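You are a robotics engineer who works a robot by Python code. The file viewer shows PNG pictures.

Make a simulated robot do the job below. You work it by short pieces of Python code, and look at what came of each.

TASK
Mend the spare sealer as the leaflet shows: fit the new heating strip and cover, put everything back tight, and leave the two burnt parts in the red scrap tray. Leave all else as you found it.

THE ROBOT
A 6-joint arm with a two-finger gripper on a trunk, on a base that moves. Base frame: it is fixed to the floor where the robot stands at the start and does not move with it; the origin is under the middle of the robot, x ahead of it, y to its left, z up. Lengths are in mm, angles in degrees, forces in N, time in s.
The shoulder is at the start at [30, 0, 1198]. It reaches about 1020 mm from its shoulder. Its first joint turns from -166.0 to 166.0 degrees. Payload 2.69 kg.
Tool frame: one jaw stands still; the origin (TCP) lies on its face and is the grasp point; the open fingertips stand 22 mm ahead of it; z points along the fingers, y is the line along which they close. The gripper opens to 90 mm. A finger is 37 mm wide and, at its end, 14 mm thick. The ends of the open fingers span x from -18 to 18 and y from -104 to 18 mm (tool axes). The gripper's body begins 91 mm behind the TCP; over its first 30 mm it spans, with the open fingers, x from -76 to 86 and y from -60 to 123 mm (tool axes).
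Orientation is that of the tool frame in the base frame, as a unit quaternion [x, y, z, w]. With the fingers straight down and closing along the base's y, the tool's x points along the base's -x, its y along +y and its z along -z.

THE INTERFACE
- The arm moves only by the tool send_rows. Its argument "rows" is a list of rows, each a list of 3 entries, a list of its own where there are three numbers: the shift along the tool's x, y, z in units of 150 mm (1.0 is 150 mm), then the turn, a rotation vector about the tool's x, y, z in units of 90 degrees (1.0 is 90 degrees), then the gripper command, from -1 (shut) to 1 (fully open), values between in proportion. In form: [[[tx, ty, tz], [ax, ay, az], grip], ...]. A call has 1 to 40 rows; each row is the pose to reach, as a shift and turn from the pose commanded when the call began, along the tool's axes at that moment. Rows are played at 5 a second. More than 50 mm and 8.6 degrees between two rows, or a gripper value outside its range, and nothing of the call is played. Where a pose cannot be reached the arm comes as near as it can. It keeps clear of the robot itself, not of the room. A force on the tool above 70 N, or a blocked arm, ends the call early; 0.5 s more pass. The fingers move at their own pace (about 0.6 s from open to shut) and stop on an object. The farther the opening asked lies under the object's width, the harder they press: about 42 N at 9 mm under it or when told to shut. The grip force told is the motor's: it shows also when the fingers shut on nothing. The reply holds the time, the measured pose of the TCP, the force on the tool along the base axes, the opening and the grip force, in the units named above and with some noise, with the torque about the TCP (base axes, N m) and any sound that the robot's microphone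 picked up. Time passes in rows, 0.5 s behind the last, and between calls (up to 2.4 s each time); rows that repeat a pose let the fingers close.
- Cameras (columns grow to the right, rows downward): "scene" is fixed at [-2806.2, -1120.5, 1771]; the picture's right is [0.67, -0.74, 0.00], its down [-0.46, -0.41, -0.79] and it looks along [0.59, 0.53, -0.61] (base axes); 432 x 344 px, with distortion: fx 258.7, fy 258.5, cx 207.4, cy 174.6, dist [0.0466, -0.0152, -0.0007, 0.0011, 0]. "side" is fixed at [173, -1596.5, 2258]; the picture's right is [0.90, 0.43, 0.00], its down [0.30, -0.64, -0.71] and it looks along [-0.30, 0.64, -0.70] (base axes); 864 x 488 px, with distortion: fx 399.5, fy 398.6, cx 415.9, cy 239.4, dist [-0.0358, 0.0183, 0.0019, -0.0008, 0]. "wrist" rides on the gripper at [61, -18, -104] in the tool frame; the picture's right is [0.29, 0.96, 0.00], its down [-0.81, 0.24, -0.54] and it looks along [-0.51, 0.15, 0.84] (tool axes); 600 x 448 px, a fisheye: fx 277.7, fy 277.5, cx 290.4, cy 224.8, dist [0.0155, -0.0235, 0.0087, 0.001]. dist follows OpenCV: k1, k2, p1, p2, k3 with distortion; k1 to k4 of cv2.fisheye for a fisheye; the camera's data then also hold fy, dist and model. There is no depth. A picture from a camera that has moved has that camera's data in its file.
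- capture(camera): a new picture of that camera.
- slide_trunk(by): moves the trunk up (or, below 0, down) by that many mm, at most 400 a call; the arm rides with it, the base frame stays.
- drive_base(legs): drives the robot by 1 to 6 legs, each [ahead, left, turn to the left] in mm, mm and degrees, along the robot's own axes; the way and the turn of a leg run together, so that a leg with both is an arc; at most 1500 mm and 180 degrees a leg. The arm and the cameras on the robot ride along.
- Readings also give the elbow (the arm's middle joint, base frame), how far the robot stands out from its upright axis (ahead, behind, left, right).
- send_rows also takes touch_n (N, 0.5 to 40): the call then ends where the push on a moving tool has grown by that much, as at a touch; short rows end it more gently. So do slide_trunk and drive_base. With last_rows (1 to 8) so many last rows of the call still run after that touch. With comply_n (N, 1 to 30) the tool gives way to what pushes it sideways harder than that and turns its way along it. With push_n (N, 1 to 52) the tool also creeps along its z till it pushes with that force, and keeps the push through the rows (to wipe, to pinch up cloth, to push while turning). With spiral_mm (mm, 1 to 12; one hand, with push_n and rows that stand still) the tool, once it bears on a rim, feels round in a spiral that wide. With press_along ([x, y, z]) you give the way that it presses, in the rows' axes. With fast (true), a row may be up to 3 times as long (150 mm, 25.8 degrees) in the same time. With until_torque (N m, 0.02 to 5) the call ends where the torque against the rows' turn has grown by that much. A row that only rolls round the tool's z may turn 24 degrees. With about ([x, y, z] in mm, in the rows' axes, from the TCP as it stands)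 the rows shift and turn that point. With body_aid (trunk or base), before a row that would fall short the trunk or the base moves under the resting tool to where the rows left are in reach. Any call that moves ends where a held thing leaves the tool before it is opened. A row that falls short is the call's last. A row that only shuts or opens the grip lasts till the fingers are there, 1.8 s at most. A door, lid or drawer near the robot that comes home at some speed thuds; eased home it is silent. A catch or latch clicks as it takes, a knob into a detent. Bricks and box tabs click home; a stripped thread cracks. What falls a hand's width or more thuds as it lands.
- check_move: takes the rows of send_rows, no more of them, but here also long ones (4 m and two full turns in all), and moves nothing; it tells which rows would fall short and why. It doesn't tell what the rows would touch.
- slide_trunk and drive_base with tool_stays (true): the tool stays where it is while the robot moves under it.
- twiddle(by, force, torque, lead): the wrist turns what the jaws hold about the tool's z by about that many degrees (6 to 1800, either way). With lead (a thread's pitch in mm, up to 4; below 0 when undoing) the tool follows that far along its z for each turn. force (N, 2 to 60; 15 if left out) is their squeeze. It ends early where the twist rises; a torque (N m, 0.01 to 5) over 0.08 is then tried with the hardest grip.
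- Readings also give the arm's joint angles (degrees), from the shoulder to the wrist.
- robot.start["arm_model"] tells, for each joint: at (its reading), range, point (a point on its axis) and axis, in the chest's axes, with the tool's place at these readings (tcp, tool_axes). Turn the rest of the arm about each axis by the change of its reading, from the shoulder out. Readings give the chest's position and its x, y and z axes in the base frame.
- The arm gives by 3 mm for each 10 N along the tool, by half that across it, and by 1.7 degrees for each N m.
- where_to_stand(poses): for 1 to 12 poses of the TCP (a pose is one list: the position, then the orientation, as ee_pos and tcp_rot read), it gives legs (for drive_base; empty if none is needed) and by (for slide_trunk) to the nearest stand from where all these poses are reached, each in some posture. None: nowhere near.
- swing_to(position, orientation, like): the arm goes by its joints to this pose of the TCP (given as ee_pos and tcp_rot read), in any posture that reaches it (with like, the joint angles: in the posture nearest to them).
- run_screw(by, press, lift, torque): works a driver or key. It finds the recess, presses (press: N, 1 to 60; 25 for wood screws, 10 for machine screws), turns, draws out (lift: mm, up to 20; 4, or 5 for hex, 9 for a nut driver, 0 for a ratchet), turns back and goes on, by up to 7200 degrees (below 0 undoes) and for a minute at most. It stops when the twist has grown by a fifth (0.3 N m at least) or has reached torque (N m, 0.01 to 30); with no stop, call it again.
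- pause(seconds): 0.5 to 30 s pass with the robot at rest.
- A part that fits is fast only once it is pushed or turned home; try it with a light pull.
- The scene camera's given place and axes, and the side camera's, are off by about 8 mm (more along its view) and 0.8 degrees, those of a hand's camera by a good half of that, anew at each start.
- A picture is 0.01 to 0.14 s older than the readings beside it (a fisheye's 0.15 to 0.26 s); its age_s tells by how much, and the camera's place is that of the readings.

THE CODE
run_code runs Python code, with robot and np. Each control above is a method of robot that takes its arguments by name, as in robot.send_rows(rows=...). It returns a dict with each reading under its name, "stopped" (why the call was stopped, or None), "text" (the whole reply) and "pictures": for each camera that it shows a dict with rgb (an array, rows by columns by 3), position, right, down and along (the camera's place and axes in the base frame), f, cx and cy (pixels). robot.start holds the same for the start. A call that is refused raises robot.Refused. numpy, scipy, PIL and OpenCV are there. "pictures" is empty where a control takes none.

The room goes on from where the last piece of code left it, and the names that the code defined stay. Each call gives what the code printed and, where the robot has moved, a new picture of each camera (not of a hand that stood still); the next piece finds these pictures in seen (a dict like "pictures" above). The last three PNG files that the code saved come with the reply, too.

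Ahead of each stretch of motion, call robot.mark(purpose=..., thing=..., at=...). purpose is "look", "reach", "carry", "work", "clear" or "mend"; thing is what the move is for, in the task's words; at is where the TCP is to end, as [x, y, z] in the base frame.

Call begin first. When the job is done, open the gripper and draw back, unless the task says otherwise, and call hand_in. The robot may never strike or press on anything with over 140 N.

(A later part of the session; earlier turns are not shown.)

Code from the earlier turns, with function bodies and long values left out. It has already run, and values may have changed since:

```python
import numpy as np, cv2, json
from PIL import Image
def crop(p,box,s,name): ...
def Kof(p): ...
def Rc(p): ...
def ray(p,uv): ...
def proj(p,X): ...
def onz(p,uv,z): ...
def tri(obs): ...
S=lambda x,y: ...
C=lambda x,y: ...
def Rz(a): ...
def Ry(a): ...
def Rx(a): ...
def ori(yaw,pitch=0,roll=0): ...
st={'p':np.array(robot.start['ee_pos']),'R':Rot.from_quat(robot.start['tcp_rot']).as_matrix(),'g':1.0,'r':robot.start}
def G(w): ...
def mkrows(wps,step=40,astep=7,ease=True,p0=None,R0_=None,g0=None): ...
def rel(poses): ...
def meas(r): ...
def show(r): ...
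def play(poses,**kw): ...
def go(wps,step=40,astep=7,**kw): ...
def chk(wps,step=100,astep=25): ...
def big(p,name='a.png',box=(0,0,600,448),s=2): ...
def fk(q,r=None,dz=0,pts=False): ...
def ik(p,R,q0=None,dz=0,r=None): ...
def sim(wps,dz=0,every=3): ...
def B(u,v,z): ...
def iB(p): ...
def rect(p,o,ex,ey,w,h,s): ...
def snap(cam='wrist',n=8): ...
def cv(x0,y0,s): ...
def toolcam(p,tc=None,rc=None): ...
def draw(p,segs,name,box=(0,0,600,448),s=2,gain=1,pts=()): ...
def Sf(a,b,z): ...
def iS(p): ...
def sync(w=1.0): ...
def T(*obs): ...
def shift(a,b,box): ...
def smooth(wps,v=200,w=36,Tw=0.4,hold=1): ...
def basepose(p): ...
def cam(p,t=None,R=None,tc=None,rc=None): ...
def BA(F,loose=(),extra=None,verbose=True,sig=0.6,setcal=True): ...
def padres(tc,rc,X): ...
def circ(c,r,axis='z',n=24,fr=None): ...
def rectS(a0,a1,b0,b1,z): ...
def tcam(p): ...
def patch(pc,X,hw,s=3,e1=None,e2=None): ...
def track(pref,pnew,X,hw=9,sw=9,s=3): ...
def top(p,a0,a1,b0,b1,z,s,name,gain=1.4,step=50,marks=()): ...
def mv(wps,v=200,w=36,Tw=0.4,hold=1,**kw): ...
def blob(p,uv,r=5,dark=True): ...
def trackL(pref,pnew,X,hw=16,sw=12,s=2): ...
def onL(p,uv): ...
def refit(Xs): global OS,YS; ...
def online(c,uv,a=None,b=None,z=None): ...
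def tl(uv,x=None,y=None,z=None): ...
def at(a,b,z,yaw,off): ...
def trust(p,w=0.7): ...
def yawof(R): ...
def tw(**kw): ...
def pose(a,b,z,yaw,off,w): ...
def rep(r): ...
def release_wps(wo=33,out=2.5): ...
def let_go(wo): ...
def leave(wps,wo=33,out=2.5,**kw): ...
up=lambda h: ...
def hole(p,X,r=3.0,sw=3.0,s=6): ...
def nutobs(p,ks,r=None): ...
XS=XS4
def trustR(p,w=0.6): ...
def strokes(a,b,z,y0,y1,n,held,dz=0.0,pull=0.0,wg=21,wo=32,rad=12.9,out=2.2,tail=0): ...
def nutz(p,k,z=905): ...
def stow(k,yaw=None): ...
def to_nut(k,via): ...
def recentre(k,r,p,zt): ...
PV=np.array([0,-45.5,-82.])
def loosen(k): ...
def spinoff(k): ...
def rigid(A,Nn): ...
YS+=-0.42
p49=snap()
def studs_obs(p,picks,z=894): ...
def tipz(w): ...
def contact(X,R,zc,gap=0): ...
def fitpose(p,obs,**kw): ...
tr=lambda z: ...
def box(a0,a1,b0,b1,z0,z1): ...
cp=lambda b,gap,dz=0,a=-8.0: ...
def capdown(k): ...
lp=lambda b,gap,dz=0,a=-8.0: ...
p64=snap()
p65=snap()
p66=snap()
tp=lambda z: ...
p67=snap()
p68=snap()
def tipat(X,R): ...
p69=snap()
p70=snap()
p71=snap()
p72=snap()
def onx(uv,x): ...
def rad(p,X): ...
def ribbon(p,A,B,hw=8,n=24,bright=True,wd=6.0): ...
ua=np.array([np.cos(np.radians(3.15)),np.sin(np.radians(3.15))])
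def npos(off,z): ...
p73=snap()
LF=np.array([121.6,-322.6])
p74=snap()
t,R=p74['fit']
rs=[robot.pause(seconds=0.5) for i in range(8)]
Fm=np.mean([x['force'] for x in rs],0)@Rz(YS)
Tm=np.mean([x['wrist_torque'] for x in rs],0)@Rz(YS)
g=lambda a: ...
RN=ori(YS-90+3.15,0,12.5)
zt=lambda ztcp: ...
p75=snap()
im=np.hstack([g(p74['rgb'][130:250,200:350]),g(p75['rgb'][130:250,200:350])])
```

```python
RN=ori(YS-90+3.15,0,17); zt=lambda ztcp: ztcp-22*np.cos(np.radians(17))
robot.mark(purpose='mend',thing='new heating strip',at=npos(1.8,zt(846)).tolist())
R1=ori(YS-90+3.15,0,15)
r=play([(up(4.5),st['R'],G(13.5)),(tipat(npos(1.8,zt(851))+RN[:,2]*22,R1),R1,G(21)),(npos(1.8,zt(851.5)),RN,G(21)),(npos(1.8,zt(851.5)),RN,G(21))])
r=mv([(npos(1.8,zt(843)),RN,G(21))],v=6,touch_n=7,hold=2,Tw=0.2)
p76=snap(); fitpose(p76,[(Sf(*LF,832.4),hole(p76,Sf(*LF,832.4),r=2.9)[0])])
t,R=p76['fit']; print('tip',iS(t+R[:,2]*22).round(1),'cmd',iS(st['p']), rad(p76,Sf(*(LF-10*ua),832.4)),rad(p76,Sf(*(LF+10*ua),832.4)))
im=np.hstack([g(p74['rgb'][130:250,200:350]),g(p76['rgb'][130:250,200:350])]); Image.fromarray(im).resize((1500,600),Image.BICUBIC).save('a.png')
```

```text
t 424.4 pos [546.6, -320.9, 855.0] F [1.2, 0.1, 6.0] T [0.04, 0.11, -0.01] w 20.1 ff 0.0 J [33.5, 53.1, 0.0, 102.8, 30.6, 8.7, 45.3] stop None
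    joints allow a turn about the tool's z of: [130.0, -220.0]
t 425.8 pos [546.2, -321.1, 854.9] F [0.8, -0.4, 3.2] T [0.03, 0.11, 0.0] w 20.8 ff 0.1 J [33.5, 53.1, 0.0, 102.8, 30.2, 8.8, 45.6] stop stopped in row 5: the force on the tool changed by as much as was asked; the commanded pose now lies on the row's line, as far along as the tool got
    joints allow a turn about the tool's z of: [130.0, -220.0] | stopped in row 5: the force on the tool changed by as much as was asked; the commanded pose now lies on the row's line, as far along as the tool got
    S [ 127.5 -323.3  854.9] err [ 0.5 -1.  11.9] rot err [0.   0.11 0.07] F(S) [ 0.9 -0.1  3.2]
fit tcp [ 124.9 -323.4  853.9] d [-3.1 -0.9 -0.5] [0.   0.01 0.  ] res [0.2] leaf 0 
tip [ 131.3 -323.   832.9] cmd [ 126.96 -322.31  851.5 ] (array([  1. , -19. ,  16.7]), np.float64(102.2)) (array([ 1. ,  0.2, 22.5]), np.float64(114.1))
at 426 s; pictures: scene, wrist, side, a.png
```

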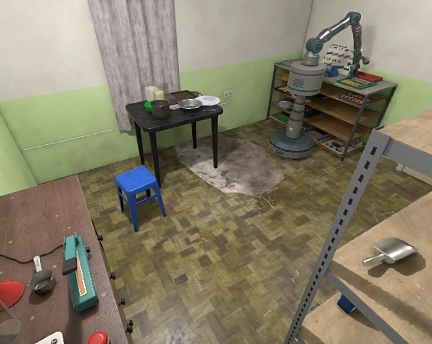

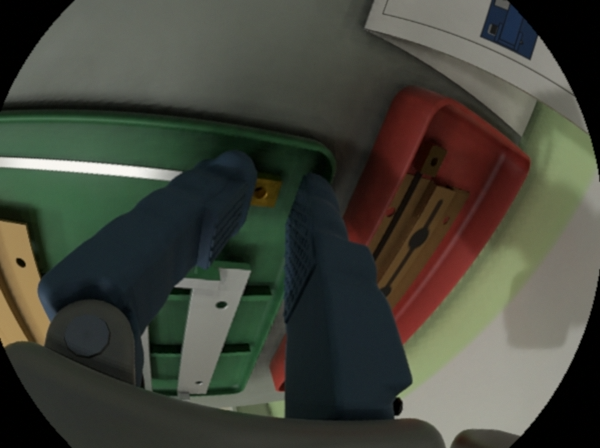

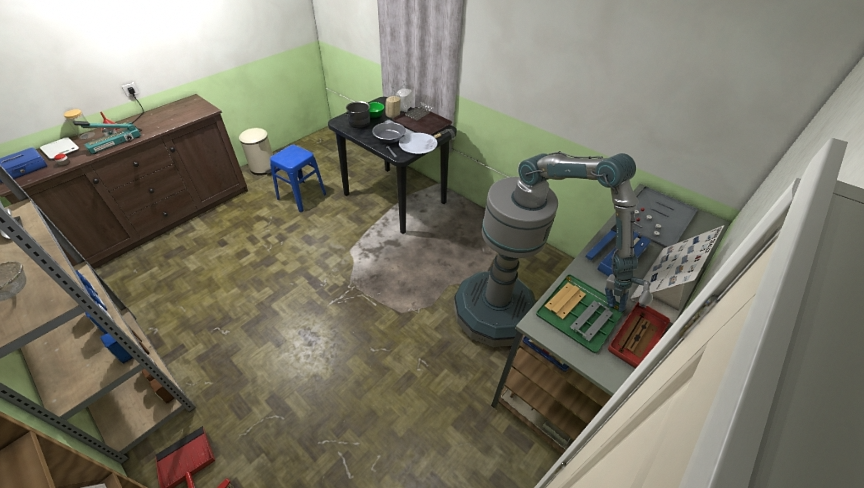

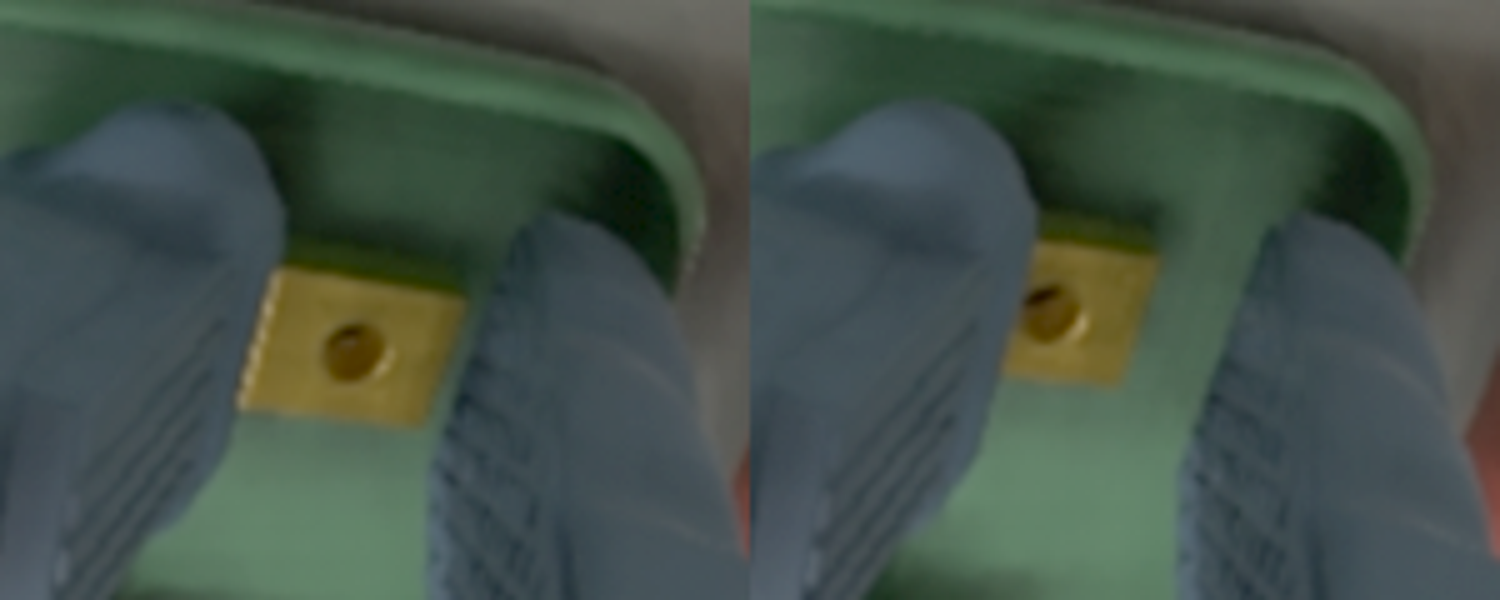

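```python
FH={'fFL':(113,-402.5),'fNL':(45,-401.5),'fFR':(112,-532.5),'fNR':(44,-531.5)}
for k,(a,b) in FH.items():
    obs=[]
    for nm,p in [('49',p49),('67',p67),('68',p68),('69',p69),('70',p70),('71',p71),('72',p72),('73',p73),('74',p74)]:
        X=Sf(a,b,841.5); u=proj(cam(p),X)
        if not(8<u[0]<592 and 8<u[1]<440): continue
        uv,off,sc=hole(p,X,r=4,sw=4)
        print(k,nm,off.round(1),round(sc,2))
        if sc>0.55: obs.append((cam(p),uv))
    if len(obs)>1: XS[k]=T(*obs)
```

```text
fFL 49 [ 4.1 -2.9] 0.18
fFL 67 [-0.2  0.5] 0.03
fFL 68 [1.9 0.4] 0.04
fFL 69 [-1.2  1.2] 0.79
fFL 70 [-1.5  1. ] 0.8
fFL 71 [-1.5  1.4] 0.8
fFL 72 [-1.4  1.2] 0.8
fFL 73 [-0.5  1. ] 0.66
fFL 74 [-1.2  2.3] 0.64
[ 112.2 -401.6  840.7] [-0.1 -0. ] [0.3 0.5] [-0.6  0.4] [-0.1  0.2] [-0.6 -0.8] [0.  0.3]
fNL 49 [0.  0.5] 0.86
fNL 67 [-0.9 -0.8] 0.53
fNL 68 [ 2.7 -2.2] 0.5
fNL 69 [0.  0.7] 0.87
fNL 73 [-1.9 -3.8] 0.11
fNL 74 [-4.   2.2] 0.28
[  45.  -401.1  840.7] [ 0.  -0.1] [-0.   0.1]
fFR 49 [-0.8  3.2] 0.67
fFR 67 [-1.2  0.6] 0.74
fFR 68 [1.5 0.8] 0.74
fFR 73 [-0.6  2.5] 0.45
fFR 74 [-1.8  4.4] 0.38
[ 111.2 -531.2  840.3] [-0.8 -0.8] [-1.7 -0.2] [0.6 0.6]
fNR 49 [0.3 2.7] 0.72
fNR 67 [-0.8 -0.1] 0.65
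fNR 68 [2.7 0.2] 0.63
fNR 73 [-0.5 -2.8] 0.11
fNR 74 [0.9 4.4] 0.27
[  43.7 -530.9  840.4] [-1.  -0.8] [-1.4 -0.3] [0.4 0.3]
at 426 s; pictures: none, as the robot has not moved
```

```python
XS['fFL']=Sf(111.8,-401.7,840.7)
XS['bLug']=Sf(*online(cam(p73),blob(p73,(426,158),4),z=833))
def fr_obs(p):
    o=[]
    for k in ('fFL','fFR'):
        uv,off,sc=hole(p,XS[k],r=4,sw=3)
        if sc>0.35:o.append((XS[k],uv))
    return o
for nm,p,w_ in [('73',p73,23.6),('74',p74,20.8),('75',p75,12.1),('76',p76,20.8)]:
    p.pop('fit',None); fitpose(p,fr_obs(p))
    uv,off,sc=hole(p,Sf(120,-322.6,832.4),r=2.9,sw=4); H=np.array([120,-322.6])+off
    t,R=p['fit']; e=R.T@(Sf(*(H-10*ua),832.4)-t); th=np.arcsin((40-w_)/96); d=(e-PV)[1:]
    print(nm,'hole',H.round(1),round(sc,2),'edge tool',e.round(1),'finger frame (in,along)',round(d[0]*np.cos(th)-d[1]*np.sin(th),1),round(d[0]*np.sin(th)+d[1]*np.cos(th),1), 'roll',np.degrees(np.arcsin(R[2,1])).round(1))
for nm,p,w_,X in [('72',p72,4.9,Sf(121,-329.6,832.4)),('65',p65,14.8,Sf(8,-115,889))]:
    t,R=p['fit']; e=R.T@(X-t); th=np.arcsin((40-w_)/96); d=(e-PV)[1:]
    print(nm,'edge tool',e.round(1),'finger frame (in,along)',round(d[0]*np.cos(th)-d[1]*np.sin(th),1),round(d[0]*np.sin(th)+d[1]*np.cos(th),1))
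top(p76,60,170,-370,-280,832.4,8,'a.png',step=10,gain=1.8)
top(p75,60,170,-370,-280,832.4,8,'b.png',step=10,gain=1.8)
Image.fromarray(g(p76['rgb'][130:330,30:330])).resize((1500,1000),Image.BICUBIC).save('c.png')
```

```text
fit tcp [ 128.3 -320.5  865. ] d [-0.6  0.1 -0.5] [ 0.01 -0.    0.01] res [0.24 0.2 ] leaf 0 
73 hole [ 120.8 -322.5] 0.74 edge tool [ -1.6 -25.4  26.9] finger frame (in,along) 1.2 110.7 roll 15.0
fit tcp [ 128.7 -322.2  847.9] d [-1.  -0.1  0. ] [-0.02  0.01 -0.  ] res [0.24 0.2 ] leaf 0 
74 hole [ 121.5 -322.9] 0.69 edge tool [ -0.3 -20.7  10.4] finger frame (in,along) 5.8 95.5 roll 15.2
fit tcp [ 127.6 -322.7  848.7] d [-0.7 -0.3 -0. ] [-0.01  0.    0.05] res [0.44 0.52] leaf 0 
75 hole [ 121.8 -322.5] 0.4 edge tool [  0.5 -18.9  12.6] finger frame (in,along) -2.0 98.2 roll 12.3
fit tcp [ 127.1 -322.5  854.4] d [-0.9 -0.1  0. ] [-0.01  0.01 -0.03] res [0.12 0.16] leaf 0 
76 hole [ 116.2 -323.1] 0.65 edge tool [  0.  -26.4  15. ] finger frame (in,along) -0.7 98.9 roll 16.9
72 edge tool [ -4.2 -15.5   8.7] finger frame (in,along) -5.2 95.4
65 edge tool [  5.  -14.8   5.9] finger frame (in,along) 6.5 92.8
at 426 s; pictures: a.png, b.png, c.png
```

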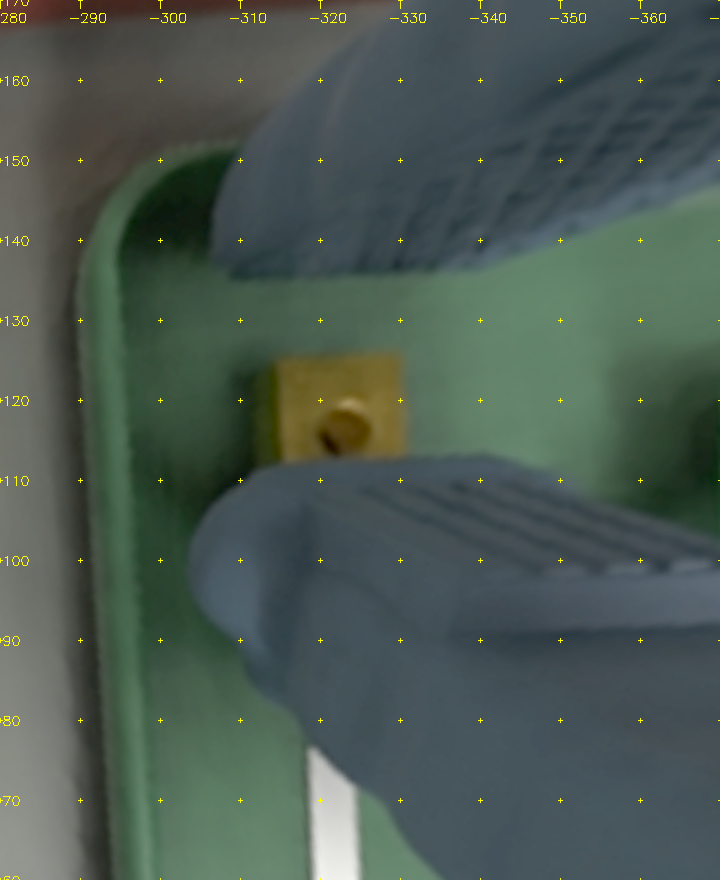

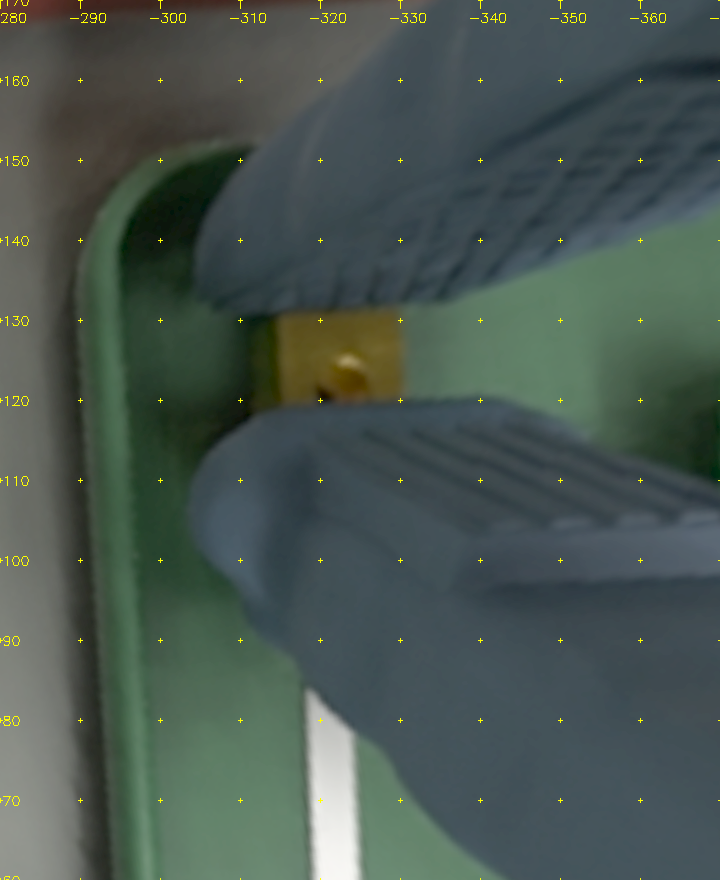

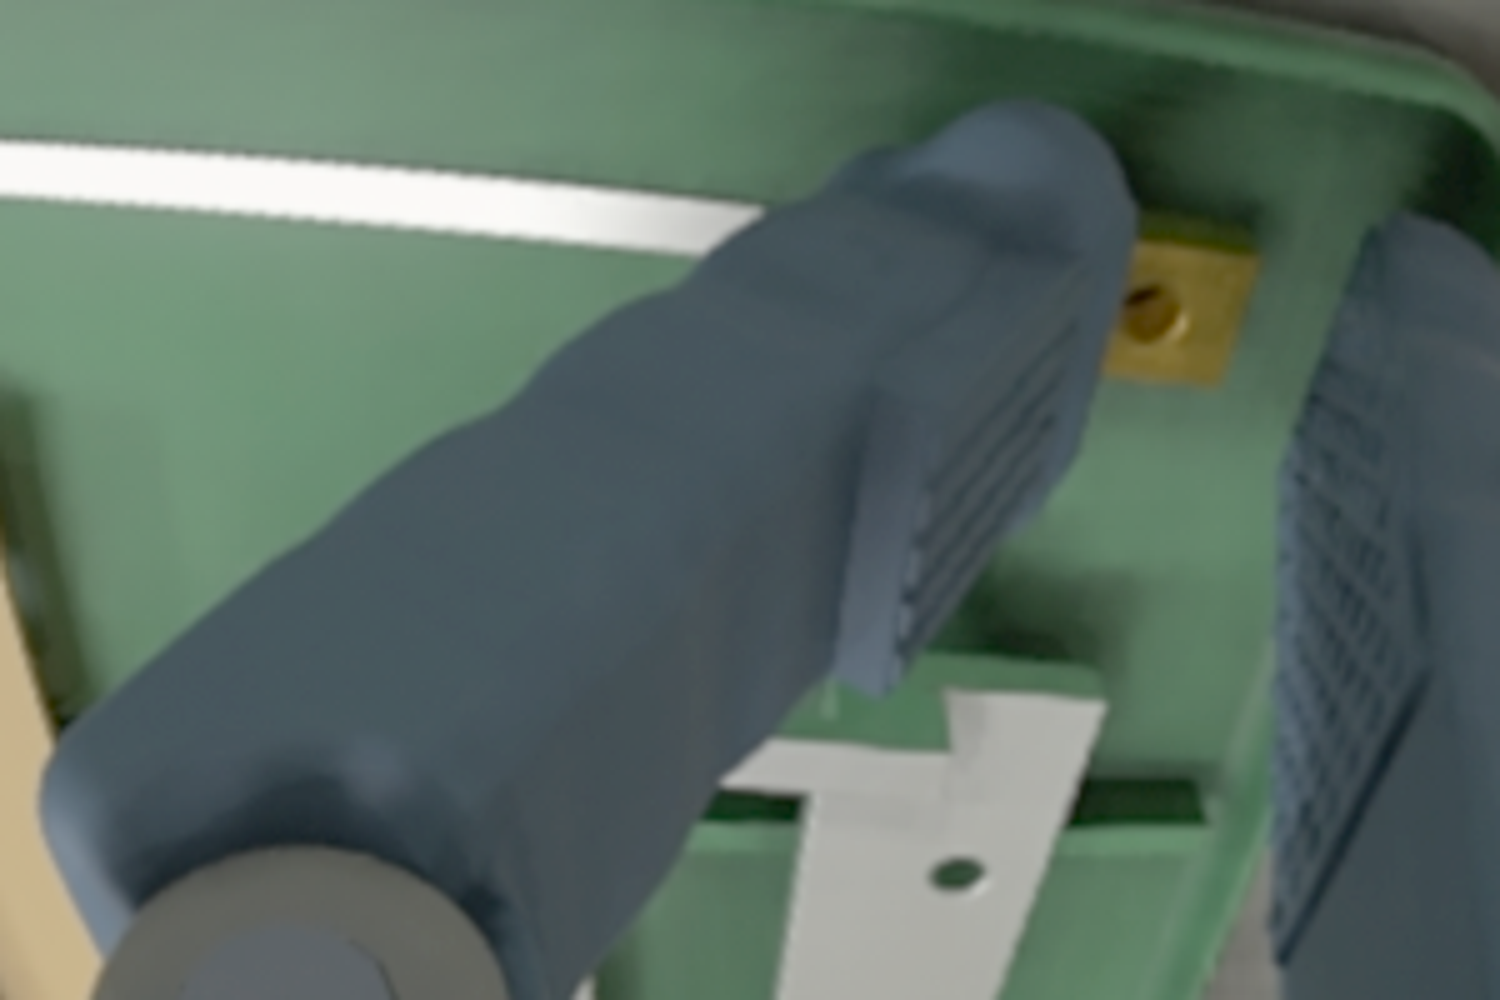

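```python
LF=np.array([116.2,-323.0])
# the commanded pose, from the picture and the force
st['p']=p76['fit'][0]-np.array([0,0,1.2]); st['R']=RN.copy()
robot.mark(purpose='mend',thing='new heating strip',at=npos(2.2,zt(849)).tolist())
r=play([(up(5),RN,G(21)),(up(6),RN,G(21)),(npos(2.4,zt(859)),RN,G(25)),(npos(2.4,zt(855)),RN,G(25))])
r=mv([(npos(2.2,zt(843)),RN,G(25))],v=6,touch_n=4,hold=2,Tw=0.2)
def lugfit(p,w_):
    p.pop('fit',None); fitpose(p,fr_obs(p))
    uv,off,sc=hole(p,Sf(*LF,832.4),r=2.9,sw=4); H=LF+off
    t,R=p['fit']; e=R.T@(Sf(*(H-10*ua),832.4)-t); th=np.arcsin((40-w_)/96); d=(e-PV)[1:]
    print('hole',H.round(1),round(sc,2),'edge tool',e.round(1),'finger frame',round(d[0]*np.cos(th)-d[1]*np.sin(th),1),round(d[0]*np.sin(th)+d[1]*np.cos(th),1),'outer edge',(R.T@(Sf(*(H+10*ua),832.4)-t)).round(1),'roll',np.degrees(np.arcsin(R[2,1])).round(1))
    return H
p77=snap(); lugfit(p77,r['grip_width']); print('cmd',iS(st['p']))
top(p77,60,170,-370,-280,832.4,8,'a.png',step=10,gain=1.8)
```

```text
t 427.0 pos [541.1, -318.4, 856.4] F [0.1, 0.0, -0.1] T [-0.02, 0.01, 0.01] w 25.0 ff 0.0 J [33.8, 52.6, 0.0, 103.8, 32.2, 8.5, 43.4] stop None
    joints allow a turn about the tool's z of: [130.0, -220.0]
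t 428.8 pos [541.1, -318.2, 852.0] F [0.5, -0.7, 0.8] T [-0.01, 0.04, -0.01] w 25.0 ff 0.1 J [33.7, 53.2, 0.0, 103.7, 33.8, 8.0, 41.8] stop stopped in row 7: the force on the tool changed by as much as was asked; the commanded pose now lies on the row's line, as far along as the tool got
    joints allow a turn about the tool's z of: [130.0, -220.0] | stopped in row 7: the force on the tool changed by as much as was asked; the commanded pose now lies on the row's line, as far along as the tool got
    S [ 121.7 -322.5  852. ] err [-0.3  0.2  9. ] rot err [0.06 0.21 0.08] F(S) [ 0.7 -0.5  0.8]
fit tcp [ 121.2 -322.5  850.8] d [-0.7 -0.3 -0.1] [0.   0.   0.01] res [0.2  0.16] leaf 0 
hole [ 116.4 -322.9] 0.67 edge tool [ -0.2 -19.5  13.3] finger frame 10.8 98.2 outer edge [-0.2 -0.4 19.1] roll 16.8
cmd [ 122.11 -322.67  851.99]
at 429 s; pictures: scene, wrist, side, a.png
```

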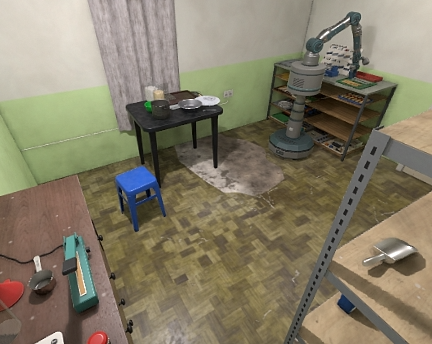

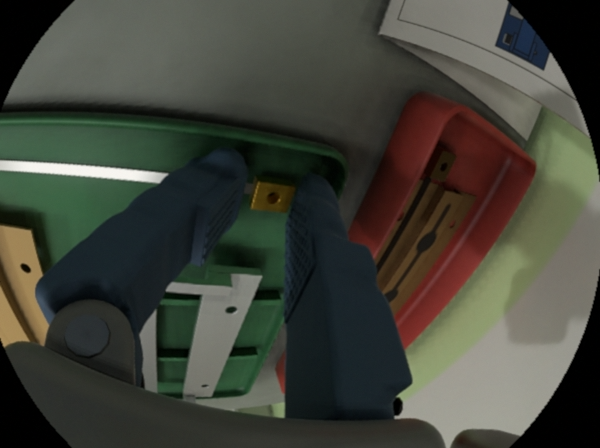

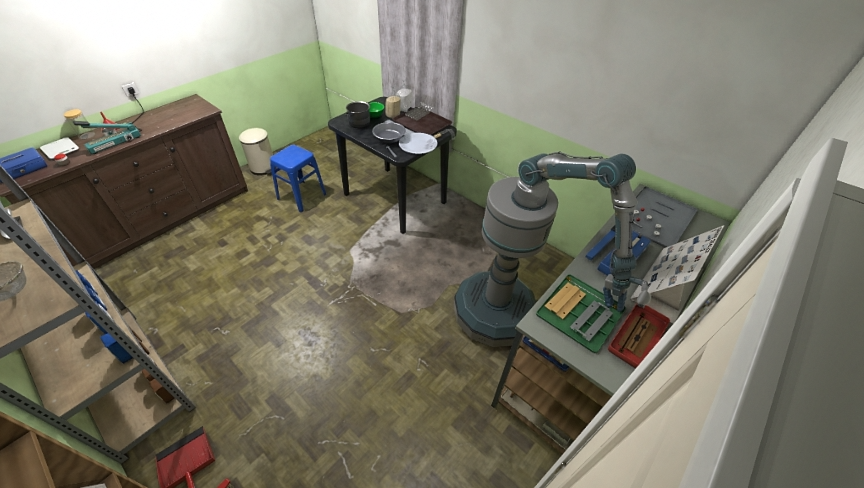

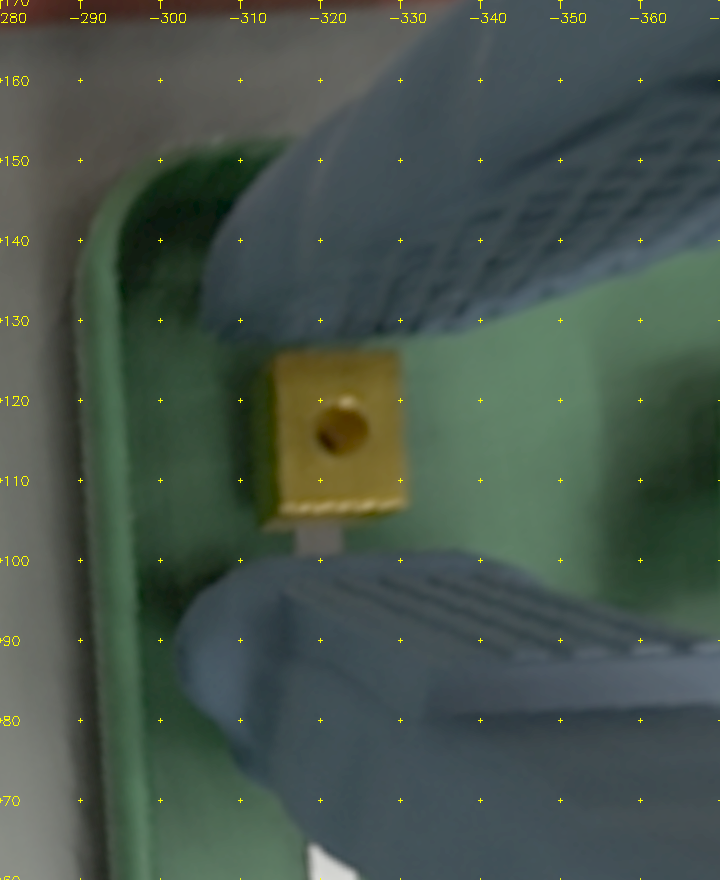

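```python
LF=np.array([116.4,-322.9]); st['p']=p77['fit'][0]-np.array([0,0,0.3])
robot.mark(purpose='mend',thing='new heating strip',at=npos(2.1,zt(845.9)).tolist())
seq=[(1.4,849.2,25),(1.6,847.8,25),(1.9,846.8,22),(2.1,846.0,22),(2.1,845.9,22),(2.1,845.9,18.5),(2.1,845.9,18.5),(2.1,845.9,18.5)]
r=play([(npos(o,zt(z)),RN,G(w_)) for o,z,w_ in seq])
p78=snap(); lugfit(p78,r['grip_width'])
top(p78,60,170,-370,-280,832.4,8,'a.png',step=10,gain=1.8)
```

```text
t 431.0 pos [542.4, -317.8, 848.9] F [-1.1, -0.1, 5.2] T [0.0, 0.08, 0.01] w 18.3 ff 0.1 J [33.5, 53.7, 0.0, 103.2, 32.2, 8.0, 43.4] stop None
    mean force: [-2.11, -0.21, 5.57] | joints allow a turn about the tool's z of: [130.0, -220.0]
fit tcp [ 122.3 -322.5  847.7] d [-1.  -0.2 -0.2] [-0.    0.    0.01] res [0.28 0.2 ] leaf 0 
hole [ 116.8 -322.9] 0.66 edge tool [ -0.  -19.3  10.2] finger frame 4.7 95.7 outer edge [-0.1 -0.1 16. ] roll 16.8
at 431 s; pictures: scene, wrist, side, a.png
```

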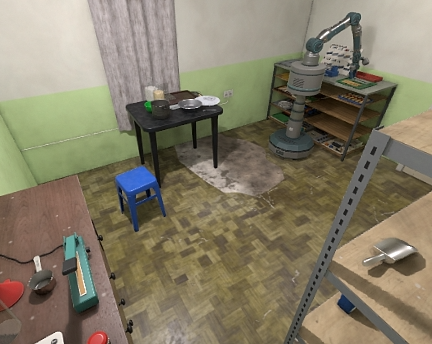

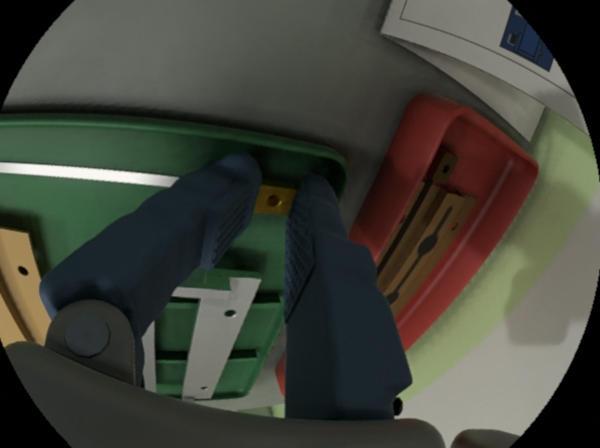

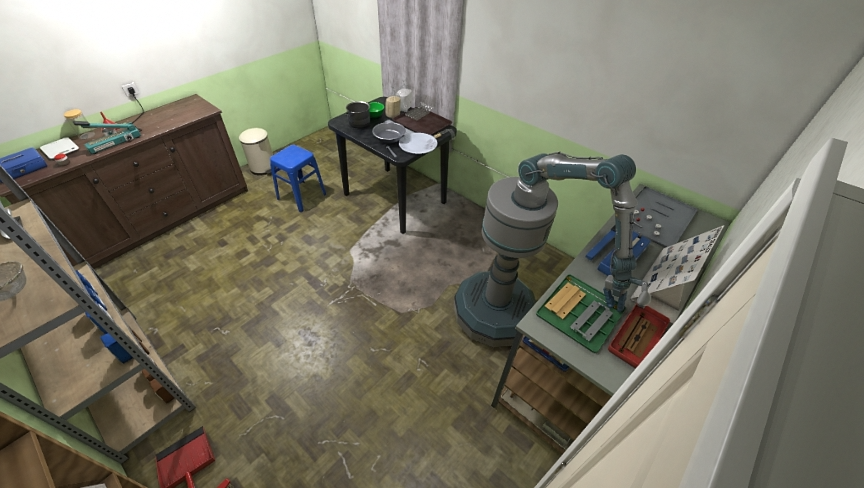

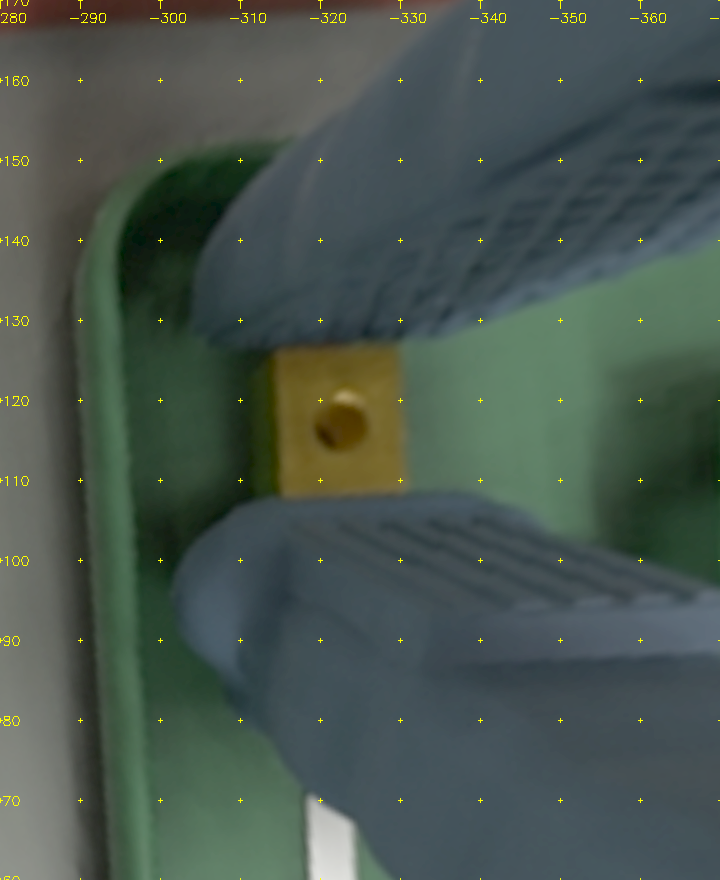

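```python
seq=[(2.2,845.0,18.5),(2.2,844.8,18.5),(2.2,844.8,15),(2.2,844.8,15),(2.2,844.8,15)]
r=play([(npos(o,zt(z)),RN,G(w_)) for o,z,w_ in seq])
p79=snap(); lugfit(p79,r['grip_width'])
top(p79,60,170,-370,-280,832.4,8,'a.png',step=10,gain=1.8)
```

```text
t 432.6 pos [540.4, -318.6, 850.1] F [-0.5, 1.7, 16.9] T [0.09, 0.22, -0.05] w 13.3 ff 0.0 J [33.5, 53.4, 0.0, 103.5, 32.3, 7.8, 43.3] stop None
    mean force: [-1.06, 1.39, 15.4] | joints allow a turn about the tool's z of: [130.0, -220.0]
fit tcp [ 121.3 -322.7  850.2] d [-0.6 -0.2  0.2] [-0.02  0.01 -0.01] res [0.08 0.16] leaf 0 
hole [ 116.8 -322.7] 0.39 edge tool [  0.3 -19.1  12.8] finger frame -1.0 98.4 outer edge [ 0.3  0.  18.6] roll 16.9
at 433 s; pictures: scene, wrist, side, a.png
```

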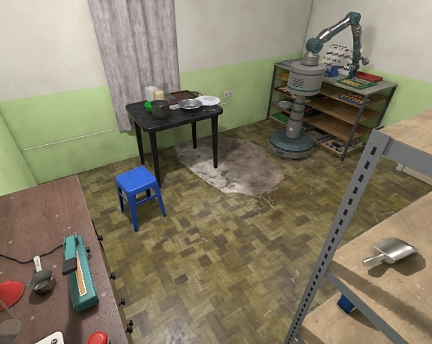

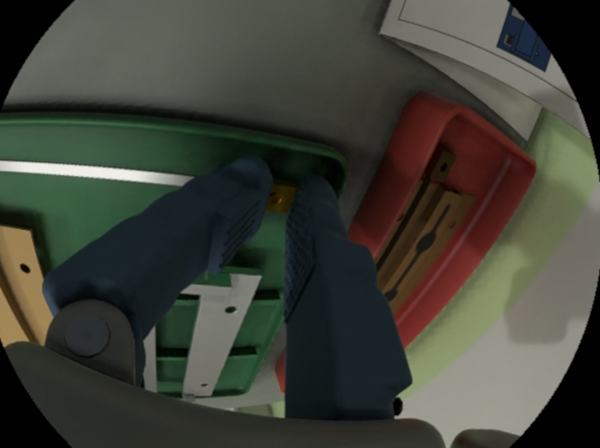

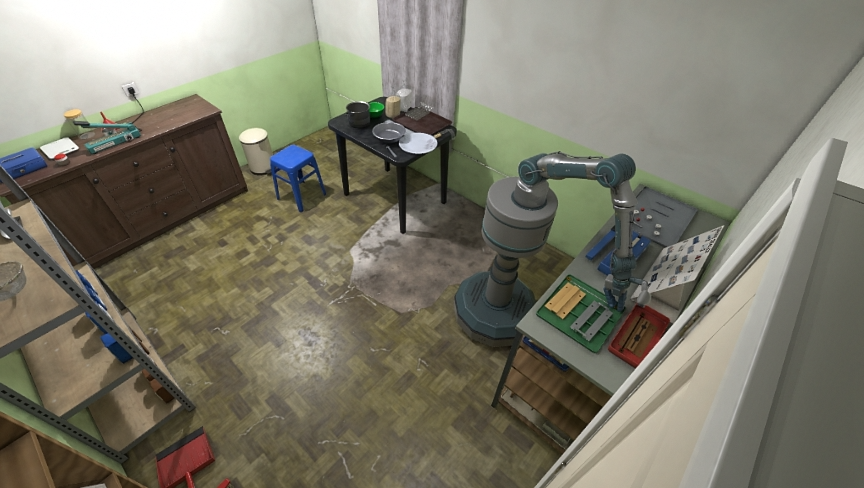

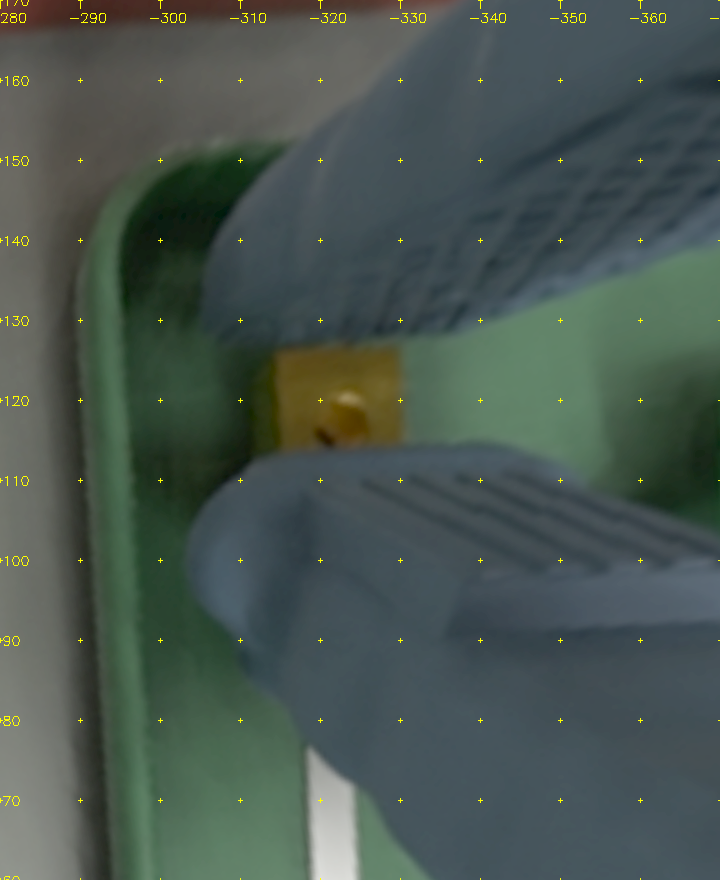

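```python
robot.mark(purpose='mend',thing='new heating strip',at=up(13).tolist())
r=mv([(up(13),None,None)],v=40,hold=2,Tw=0.2)
p80=snap(); lugfit(p80,r['grip_width'])
# pinhole views looking along the finger, from the tool-frame camera
def view(p,C,fov=26,n=900):
    tc=tcam(p); d=np.array(C,float)-tc['position']; d/=np.linalg.norm(d); e1=np.array([0,1.,0]); e1-=d*(e1@d); e1/=np.linalg.norm(e1); e2=np.cross(d,e1)
    f=n/2/np.tan(np.radians(fov/2)); xs,ys=np.meshgrid(np.arange(n)-n/2,np.arange(n)-n/2)
    D=d*f+xs[...,None]*e1+ys[...,None]*e2; uv=proj(tc,tc['position']+D.reshape(-1,3)/f*100).astype(np.float32).reshape(n,n,2)
    im=cv2.remap(p['rgb'],uv[...,0],uv[...,1],cv2.INTER_CUBIC)
    P=lambda X:(lambda q:np.array([q@e1,q@e2])/(q@d)*f+n/2)(np.array(X,float)-tc['position'])
    return np.ascontiguousarray(g(im)),P,(lambda x,y:(lambda v:v/np.linalg.norm(v))(d*f+(x-n/2)*e1+(y-n/2)*e2)),tc['position']
im,P,RY,O=view(p77,(0,-30,0),fov=30)
c=tipz(25)
for x in (8.5,-8.5):
    X=c+[x,0,0]; rr=10/np.linalg.norm(X-O)*450/np.tan(np.radians(15)); cv2.circle(im,tuple(int(v) for v in P(X)),int(rr),(255,255,0),1)
Image.fromarray(im).save('a.png'); print(O)
im2=view(p69,(0,-30,0),fov=30)[0]; Image.fromarray(im2).save('b.png')
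```

```text
t 433.7 pos [542.6, -320.2, 858.6] F [0.4, 0.2, 0.1] T [0.0, 0.0, -0.03] w 15.3 ff 0.2 J [33.6, 52.3, 0.0, 103.9, 30.7, 8.2, 44.9] stop None
    mean force: [-0.14, -0.19, 0.27] | joints allow a turn about the tool's z of: [130.0, -220.0]
    S [ 123.8 -323.8  858.6] err [ 1.6 -1.2  0.8] rot err [-0.31  0.05  0.02] F(S) [0.3 0.3 0.1]
fit tcp [ 123.3 -323.8  858.2] d [-0.8 -0.3  0.4] [-0.04  0.02  0.03] res [0.36 0.44] leaf 0 
hole [ 120.  -327.3] 0.23 edge tool [ -3.2 -20.4  20.8] finger frame -2.2 105.8 outer edge [-3.2 -1.3 26.6] roll 17.0
[  62.58  -20.45 -106.7 ]
at 434 s; pictures: scene, wrist, side, a.png, b.png
```

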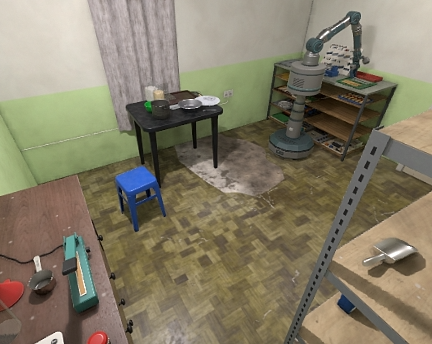

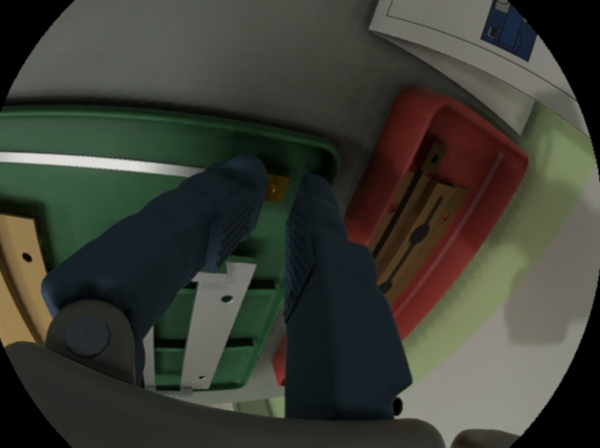

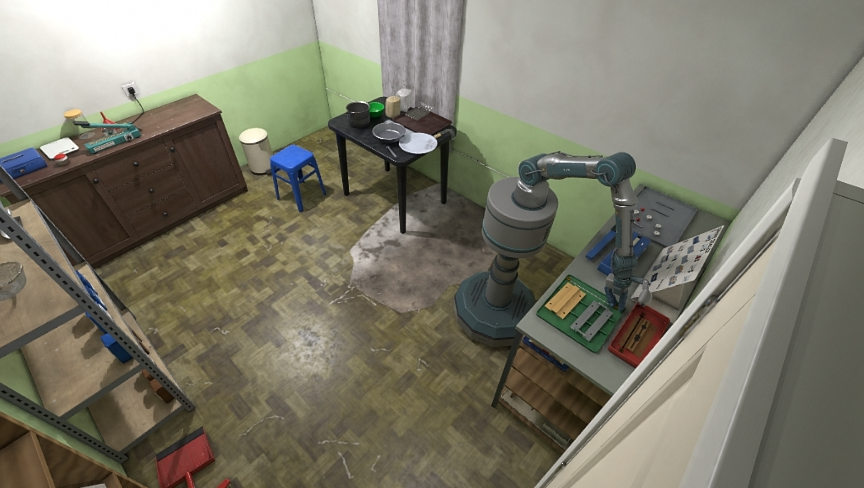

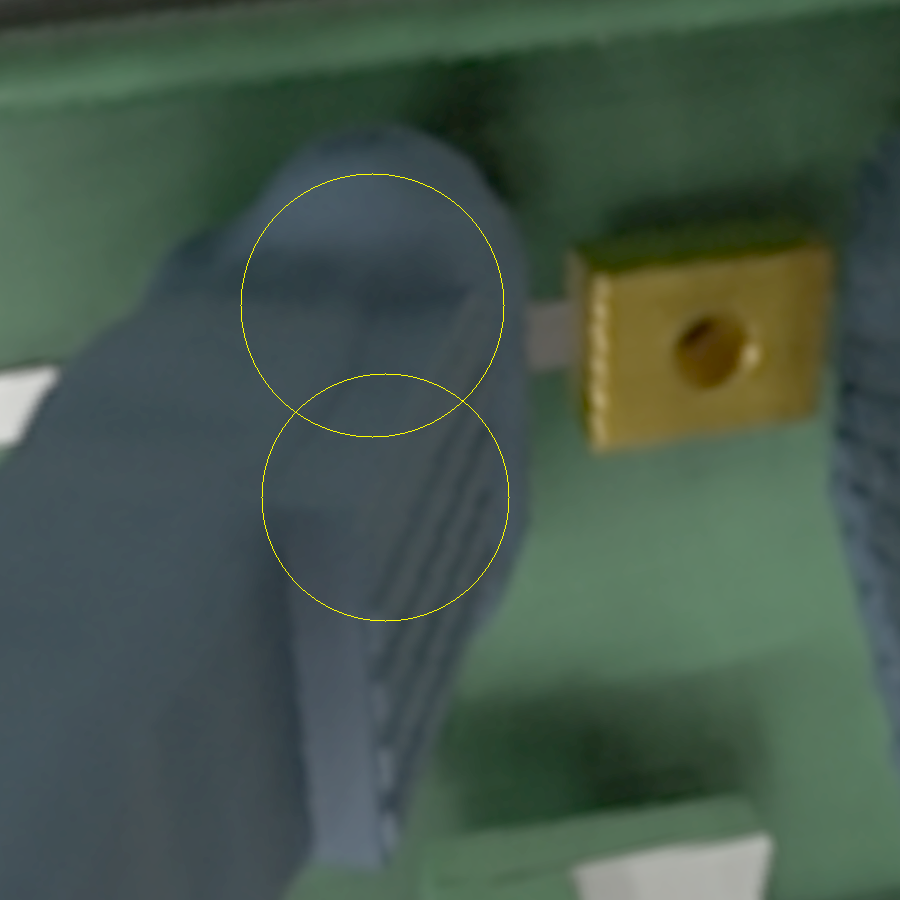

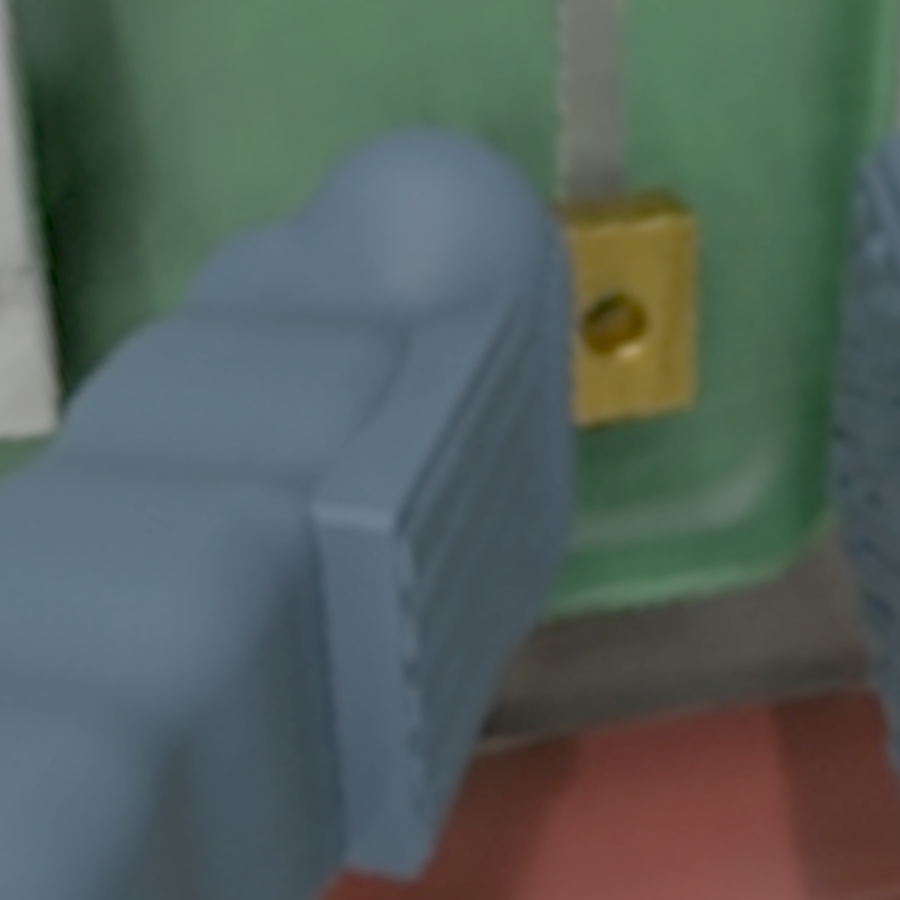

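```python
ims=[g(p['rgb'][160:230,250:320]) for p in (p64,p65,p66,p67,p68)]
ims=[(255*np.clip(i/ i.max(),0,1)).astype(np.uint8) for i in ims]
Image.fromarray(np.hstack(ims)).resize((1750,350),Image.BICUBIC).save('a.png')
for z in (824,826):
    print(z); ribbon(p71,(35,-325,z),(75,-323,z)); ribbon(p77,(10,-326,z),(55,-324,z)); ribbon(p74,(10,-326,z),(55,-324,z))
T((cam(p71),hole(p71,Sf(121,-321,832.4),r=2.9)[0]),(cam(p74),hole(p74,Sf(121,-322,832.4),r=2.9)[0]))
im,P,RY,O=view(p77,(0,-10,15),fov=20)
for k,zz in enumerate((832.4,824.5)):
    t,R=p77['fit']; pts=[P(R.T@(Sf(*(LF+x*ua+y*np.array([-ua[1],ua[0]])),zz)-t)) for x,y in [(-10,-8),(-10,8),(10,8),(10,-8)]]
    cv2.polylines(im,[np.int32(pts)],True,[(255,255,0),(255,0,255)][k],1)
Image.fromarray(im).save('b.png')
```

```text
824
band [  35.01 -325.27  824.  ] [  75.   -323.07  824.  ] dir 3.16 width 6.02 res 0.03
band [  10.14 -329.21  824.  ] [  55.13 -326.92  824.  ] dir 2.91 width 5.96 res 0.02
band [  10.15 -329.27  824.  ] [  55.14 -327.07  824.  ] dir 2.8 width 5.97 res 0.02
826
band [  35.05 -326.02  826.  ] [  75.04 -323.8   826.  ] dir 3.19 width 5.93 res 0.04
band [  10.1  -328.19  826.  ] [  55.08 -325.89  826.  ] dir 2.93 width 5.88 res 0.03
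band [  10.1  -328.22  826.  ] [  55.09 -326.04  826.  ] dir 2.78 width 5.86 res 0.02
[ 120.6 -322.   833.5] [-0.3  0.9] [-0.8 -0.5]
at 434 s; pictures: a.png, b.png
```

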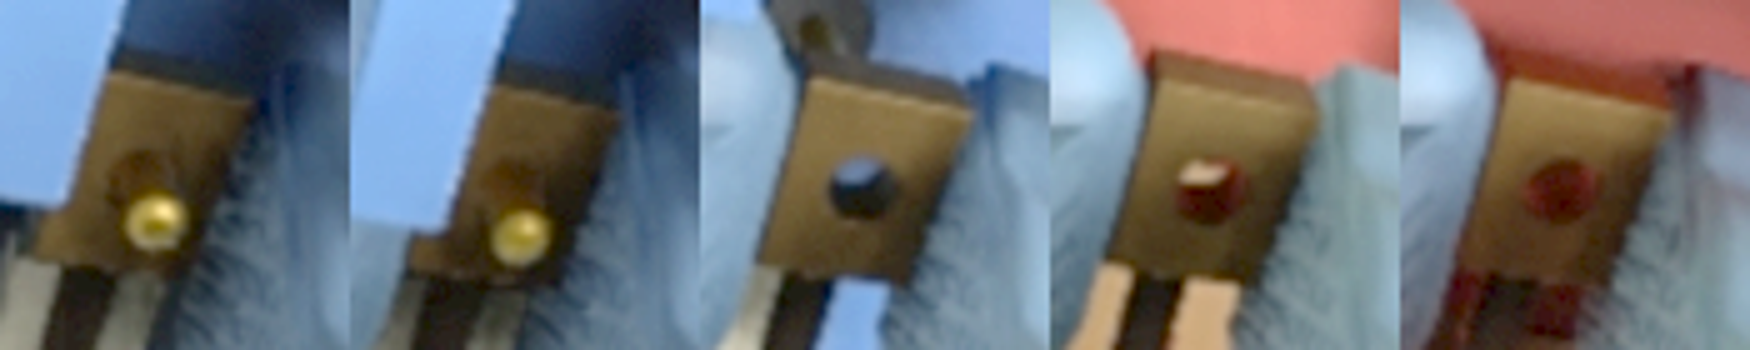

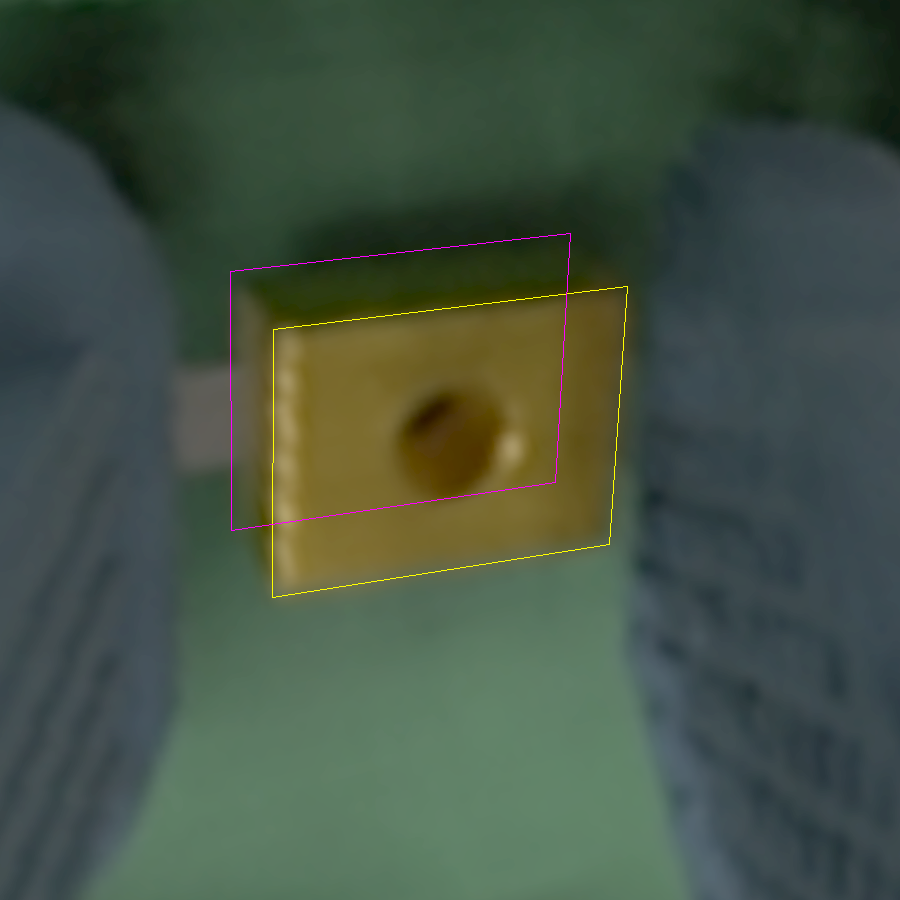

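```python
ps=snap('side'); t,R=p80['fit']
def tb(x0,x1,y0,y1,z): return [t+R@np.array(v) for v in [(x0,y0,z),(x1,y0,z),(x1,y1,z),(x0,y1,z),(x0,y0,z)]]
cs=dict(ps)
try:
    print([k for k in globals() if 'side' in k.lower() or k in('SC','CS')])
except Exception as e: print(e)
draw(cs,[tb(-76,86,-60,123,-91),tb(-76,86,-60,123,-121),tb(-18,18,0,14,22),[Sf(125,-226,821),Sf(205,-226,950),Sf(285,-226,1080)]],'a.png',box=(570,220,720,350),s=8,gain=1.3)
Image.fromarray(g(ps['rgb'][220:350,570:720])).resize((1200,1040),Image.BICUBIC).save('b.png')
pc=snap('scene'); Image.fromarray(g(pc['rgb'][0:110,310:410])).resize((1000,1100),Image.BICUBIC).save('c.png')
```

```text
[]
at 434 s; pictures: a.png, b.png, c.png
```

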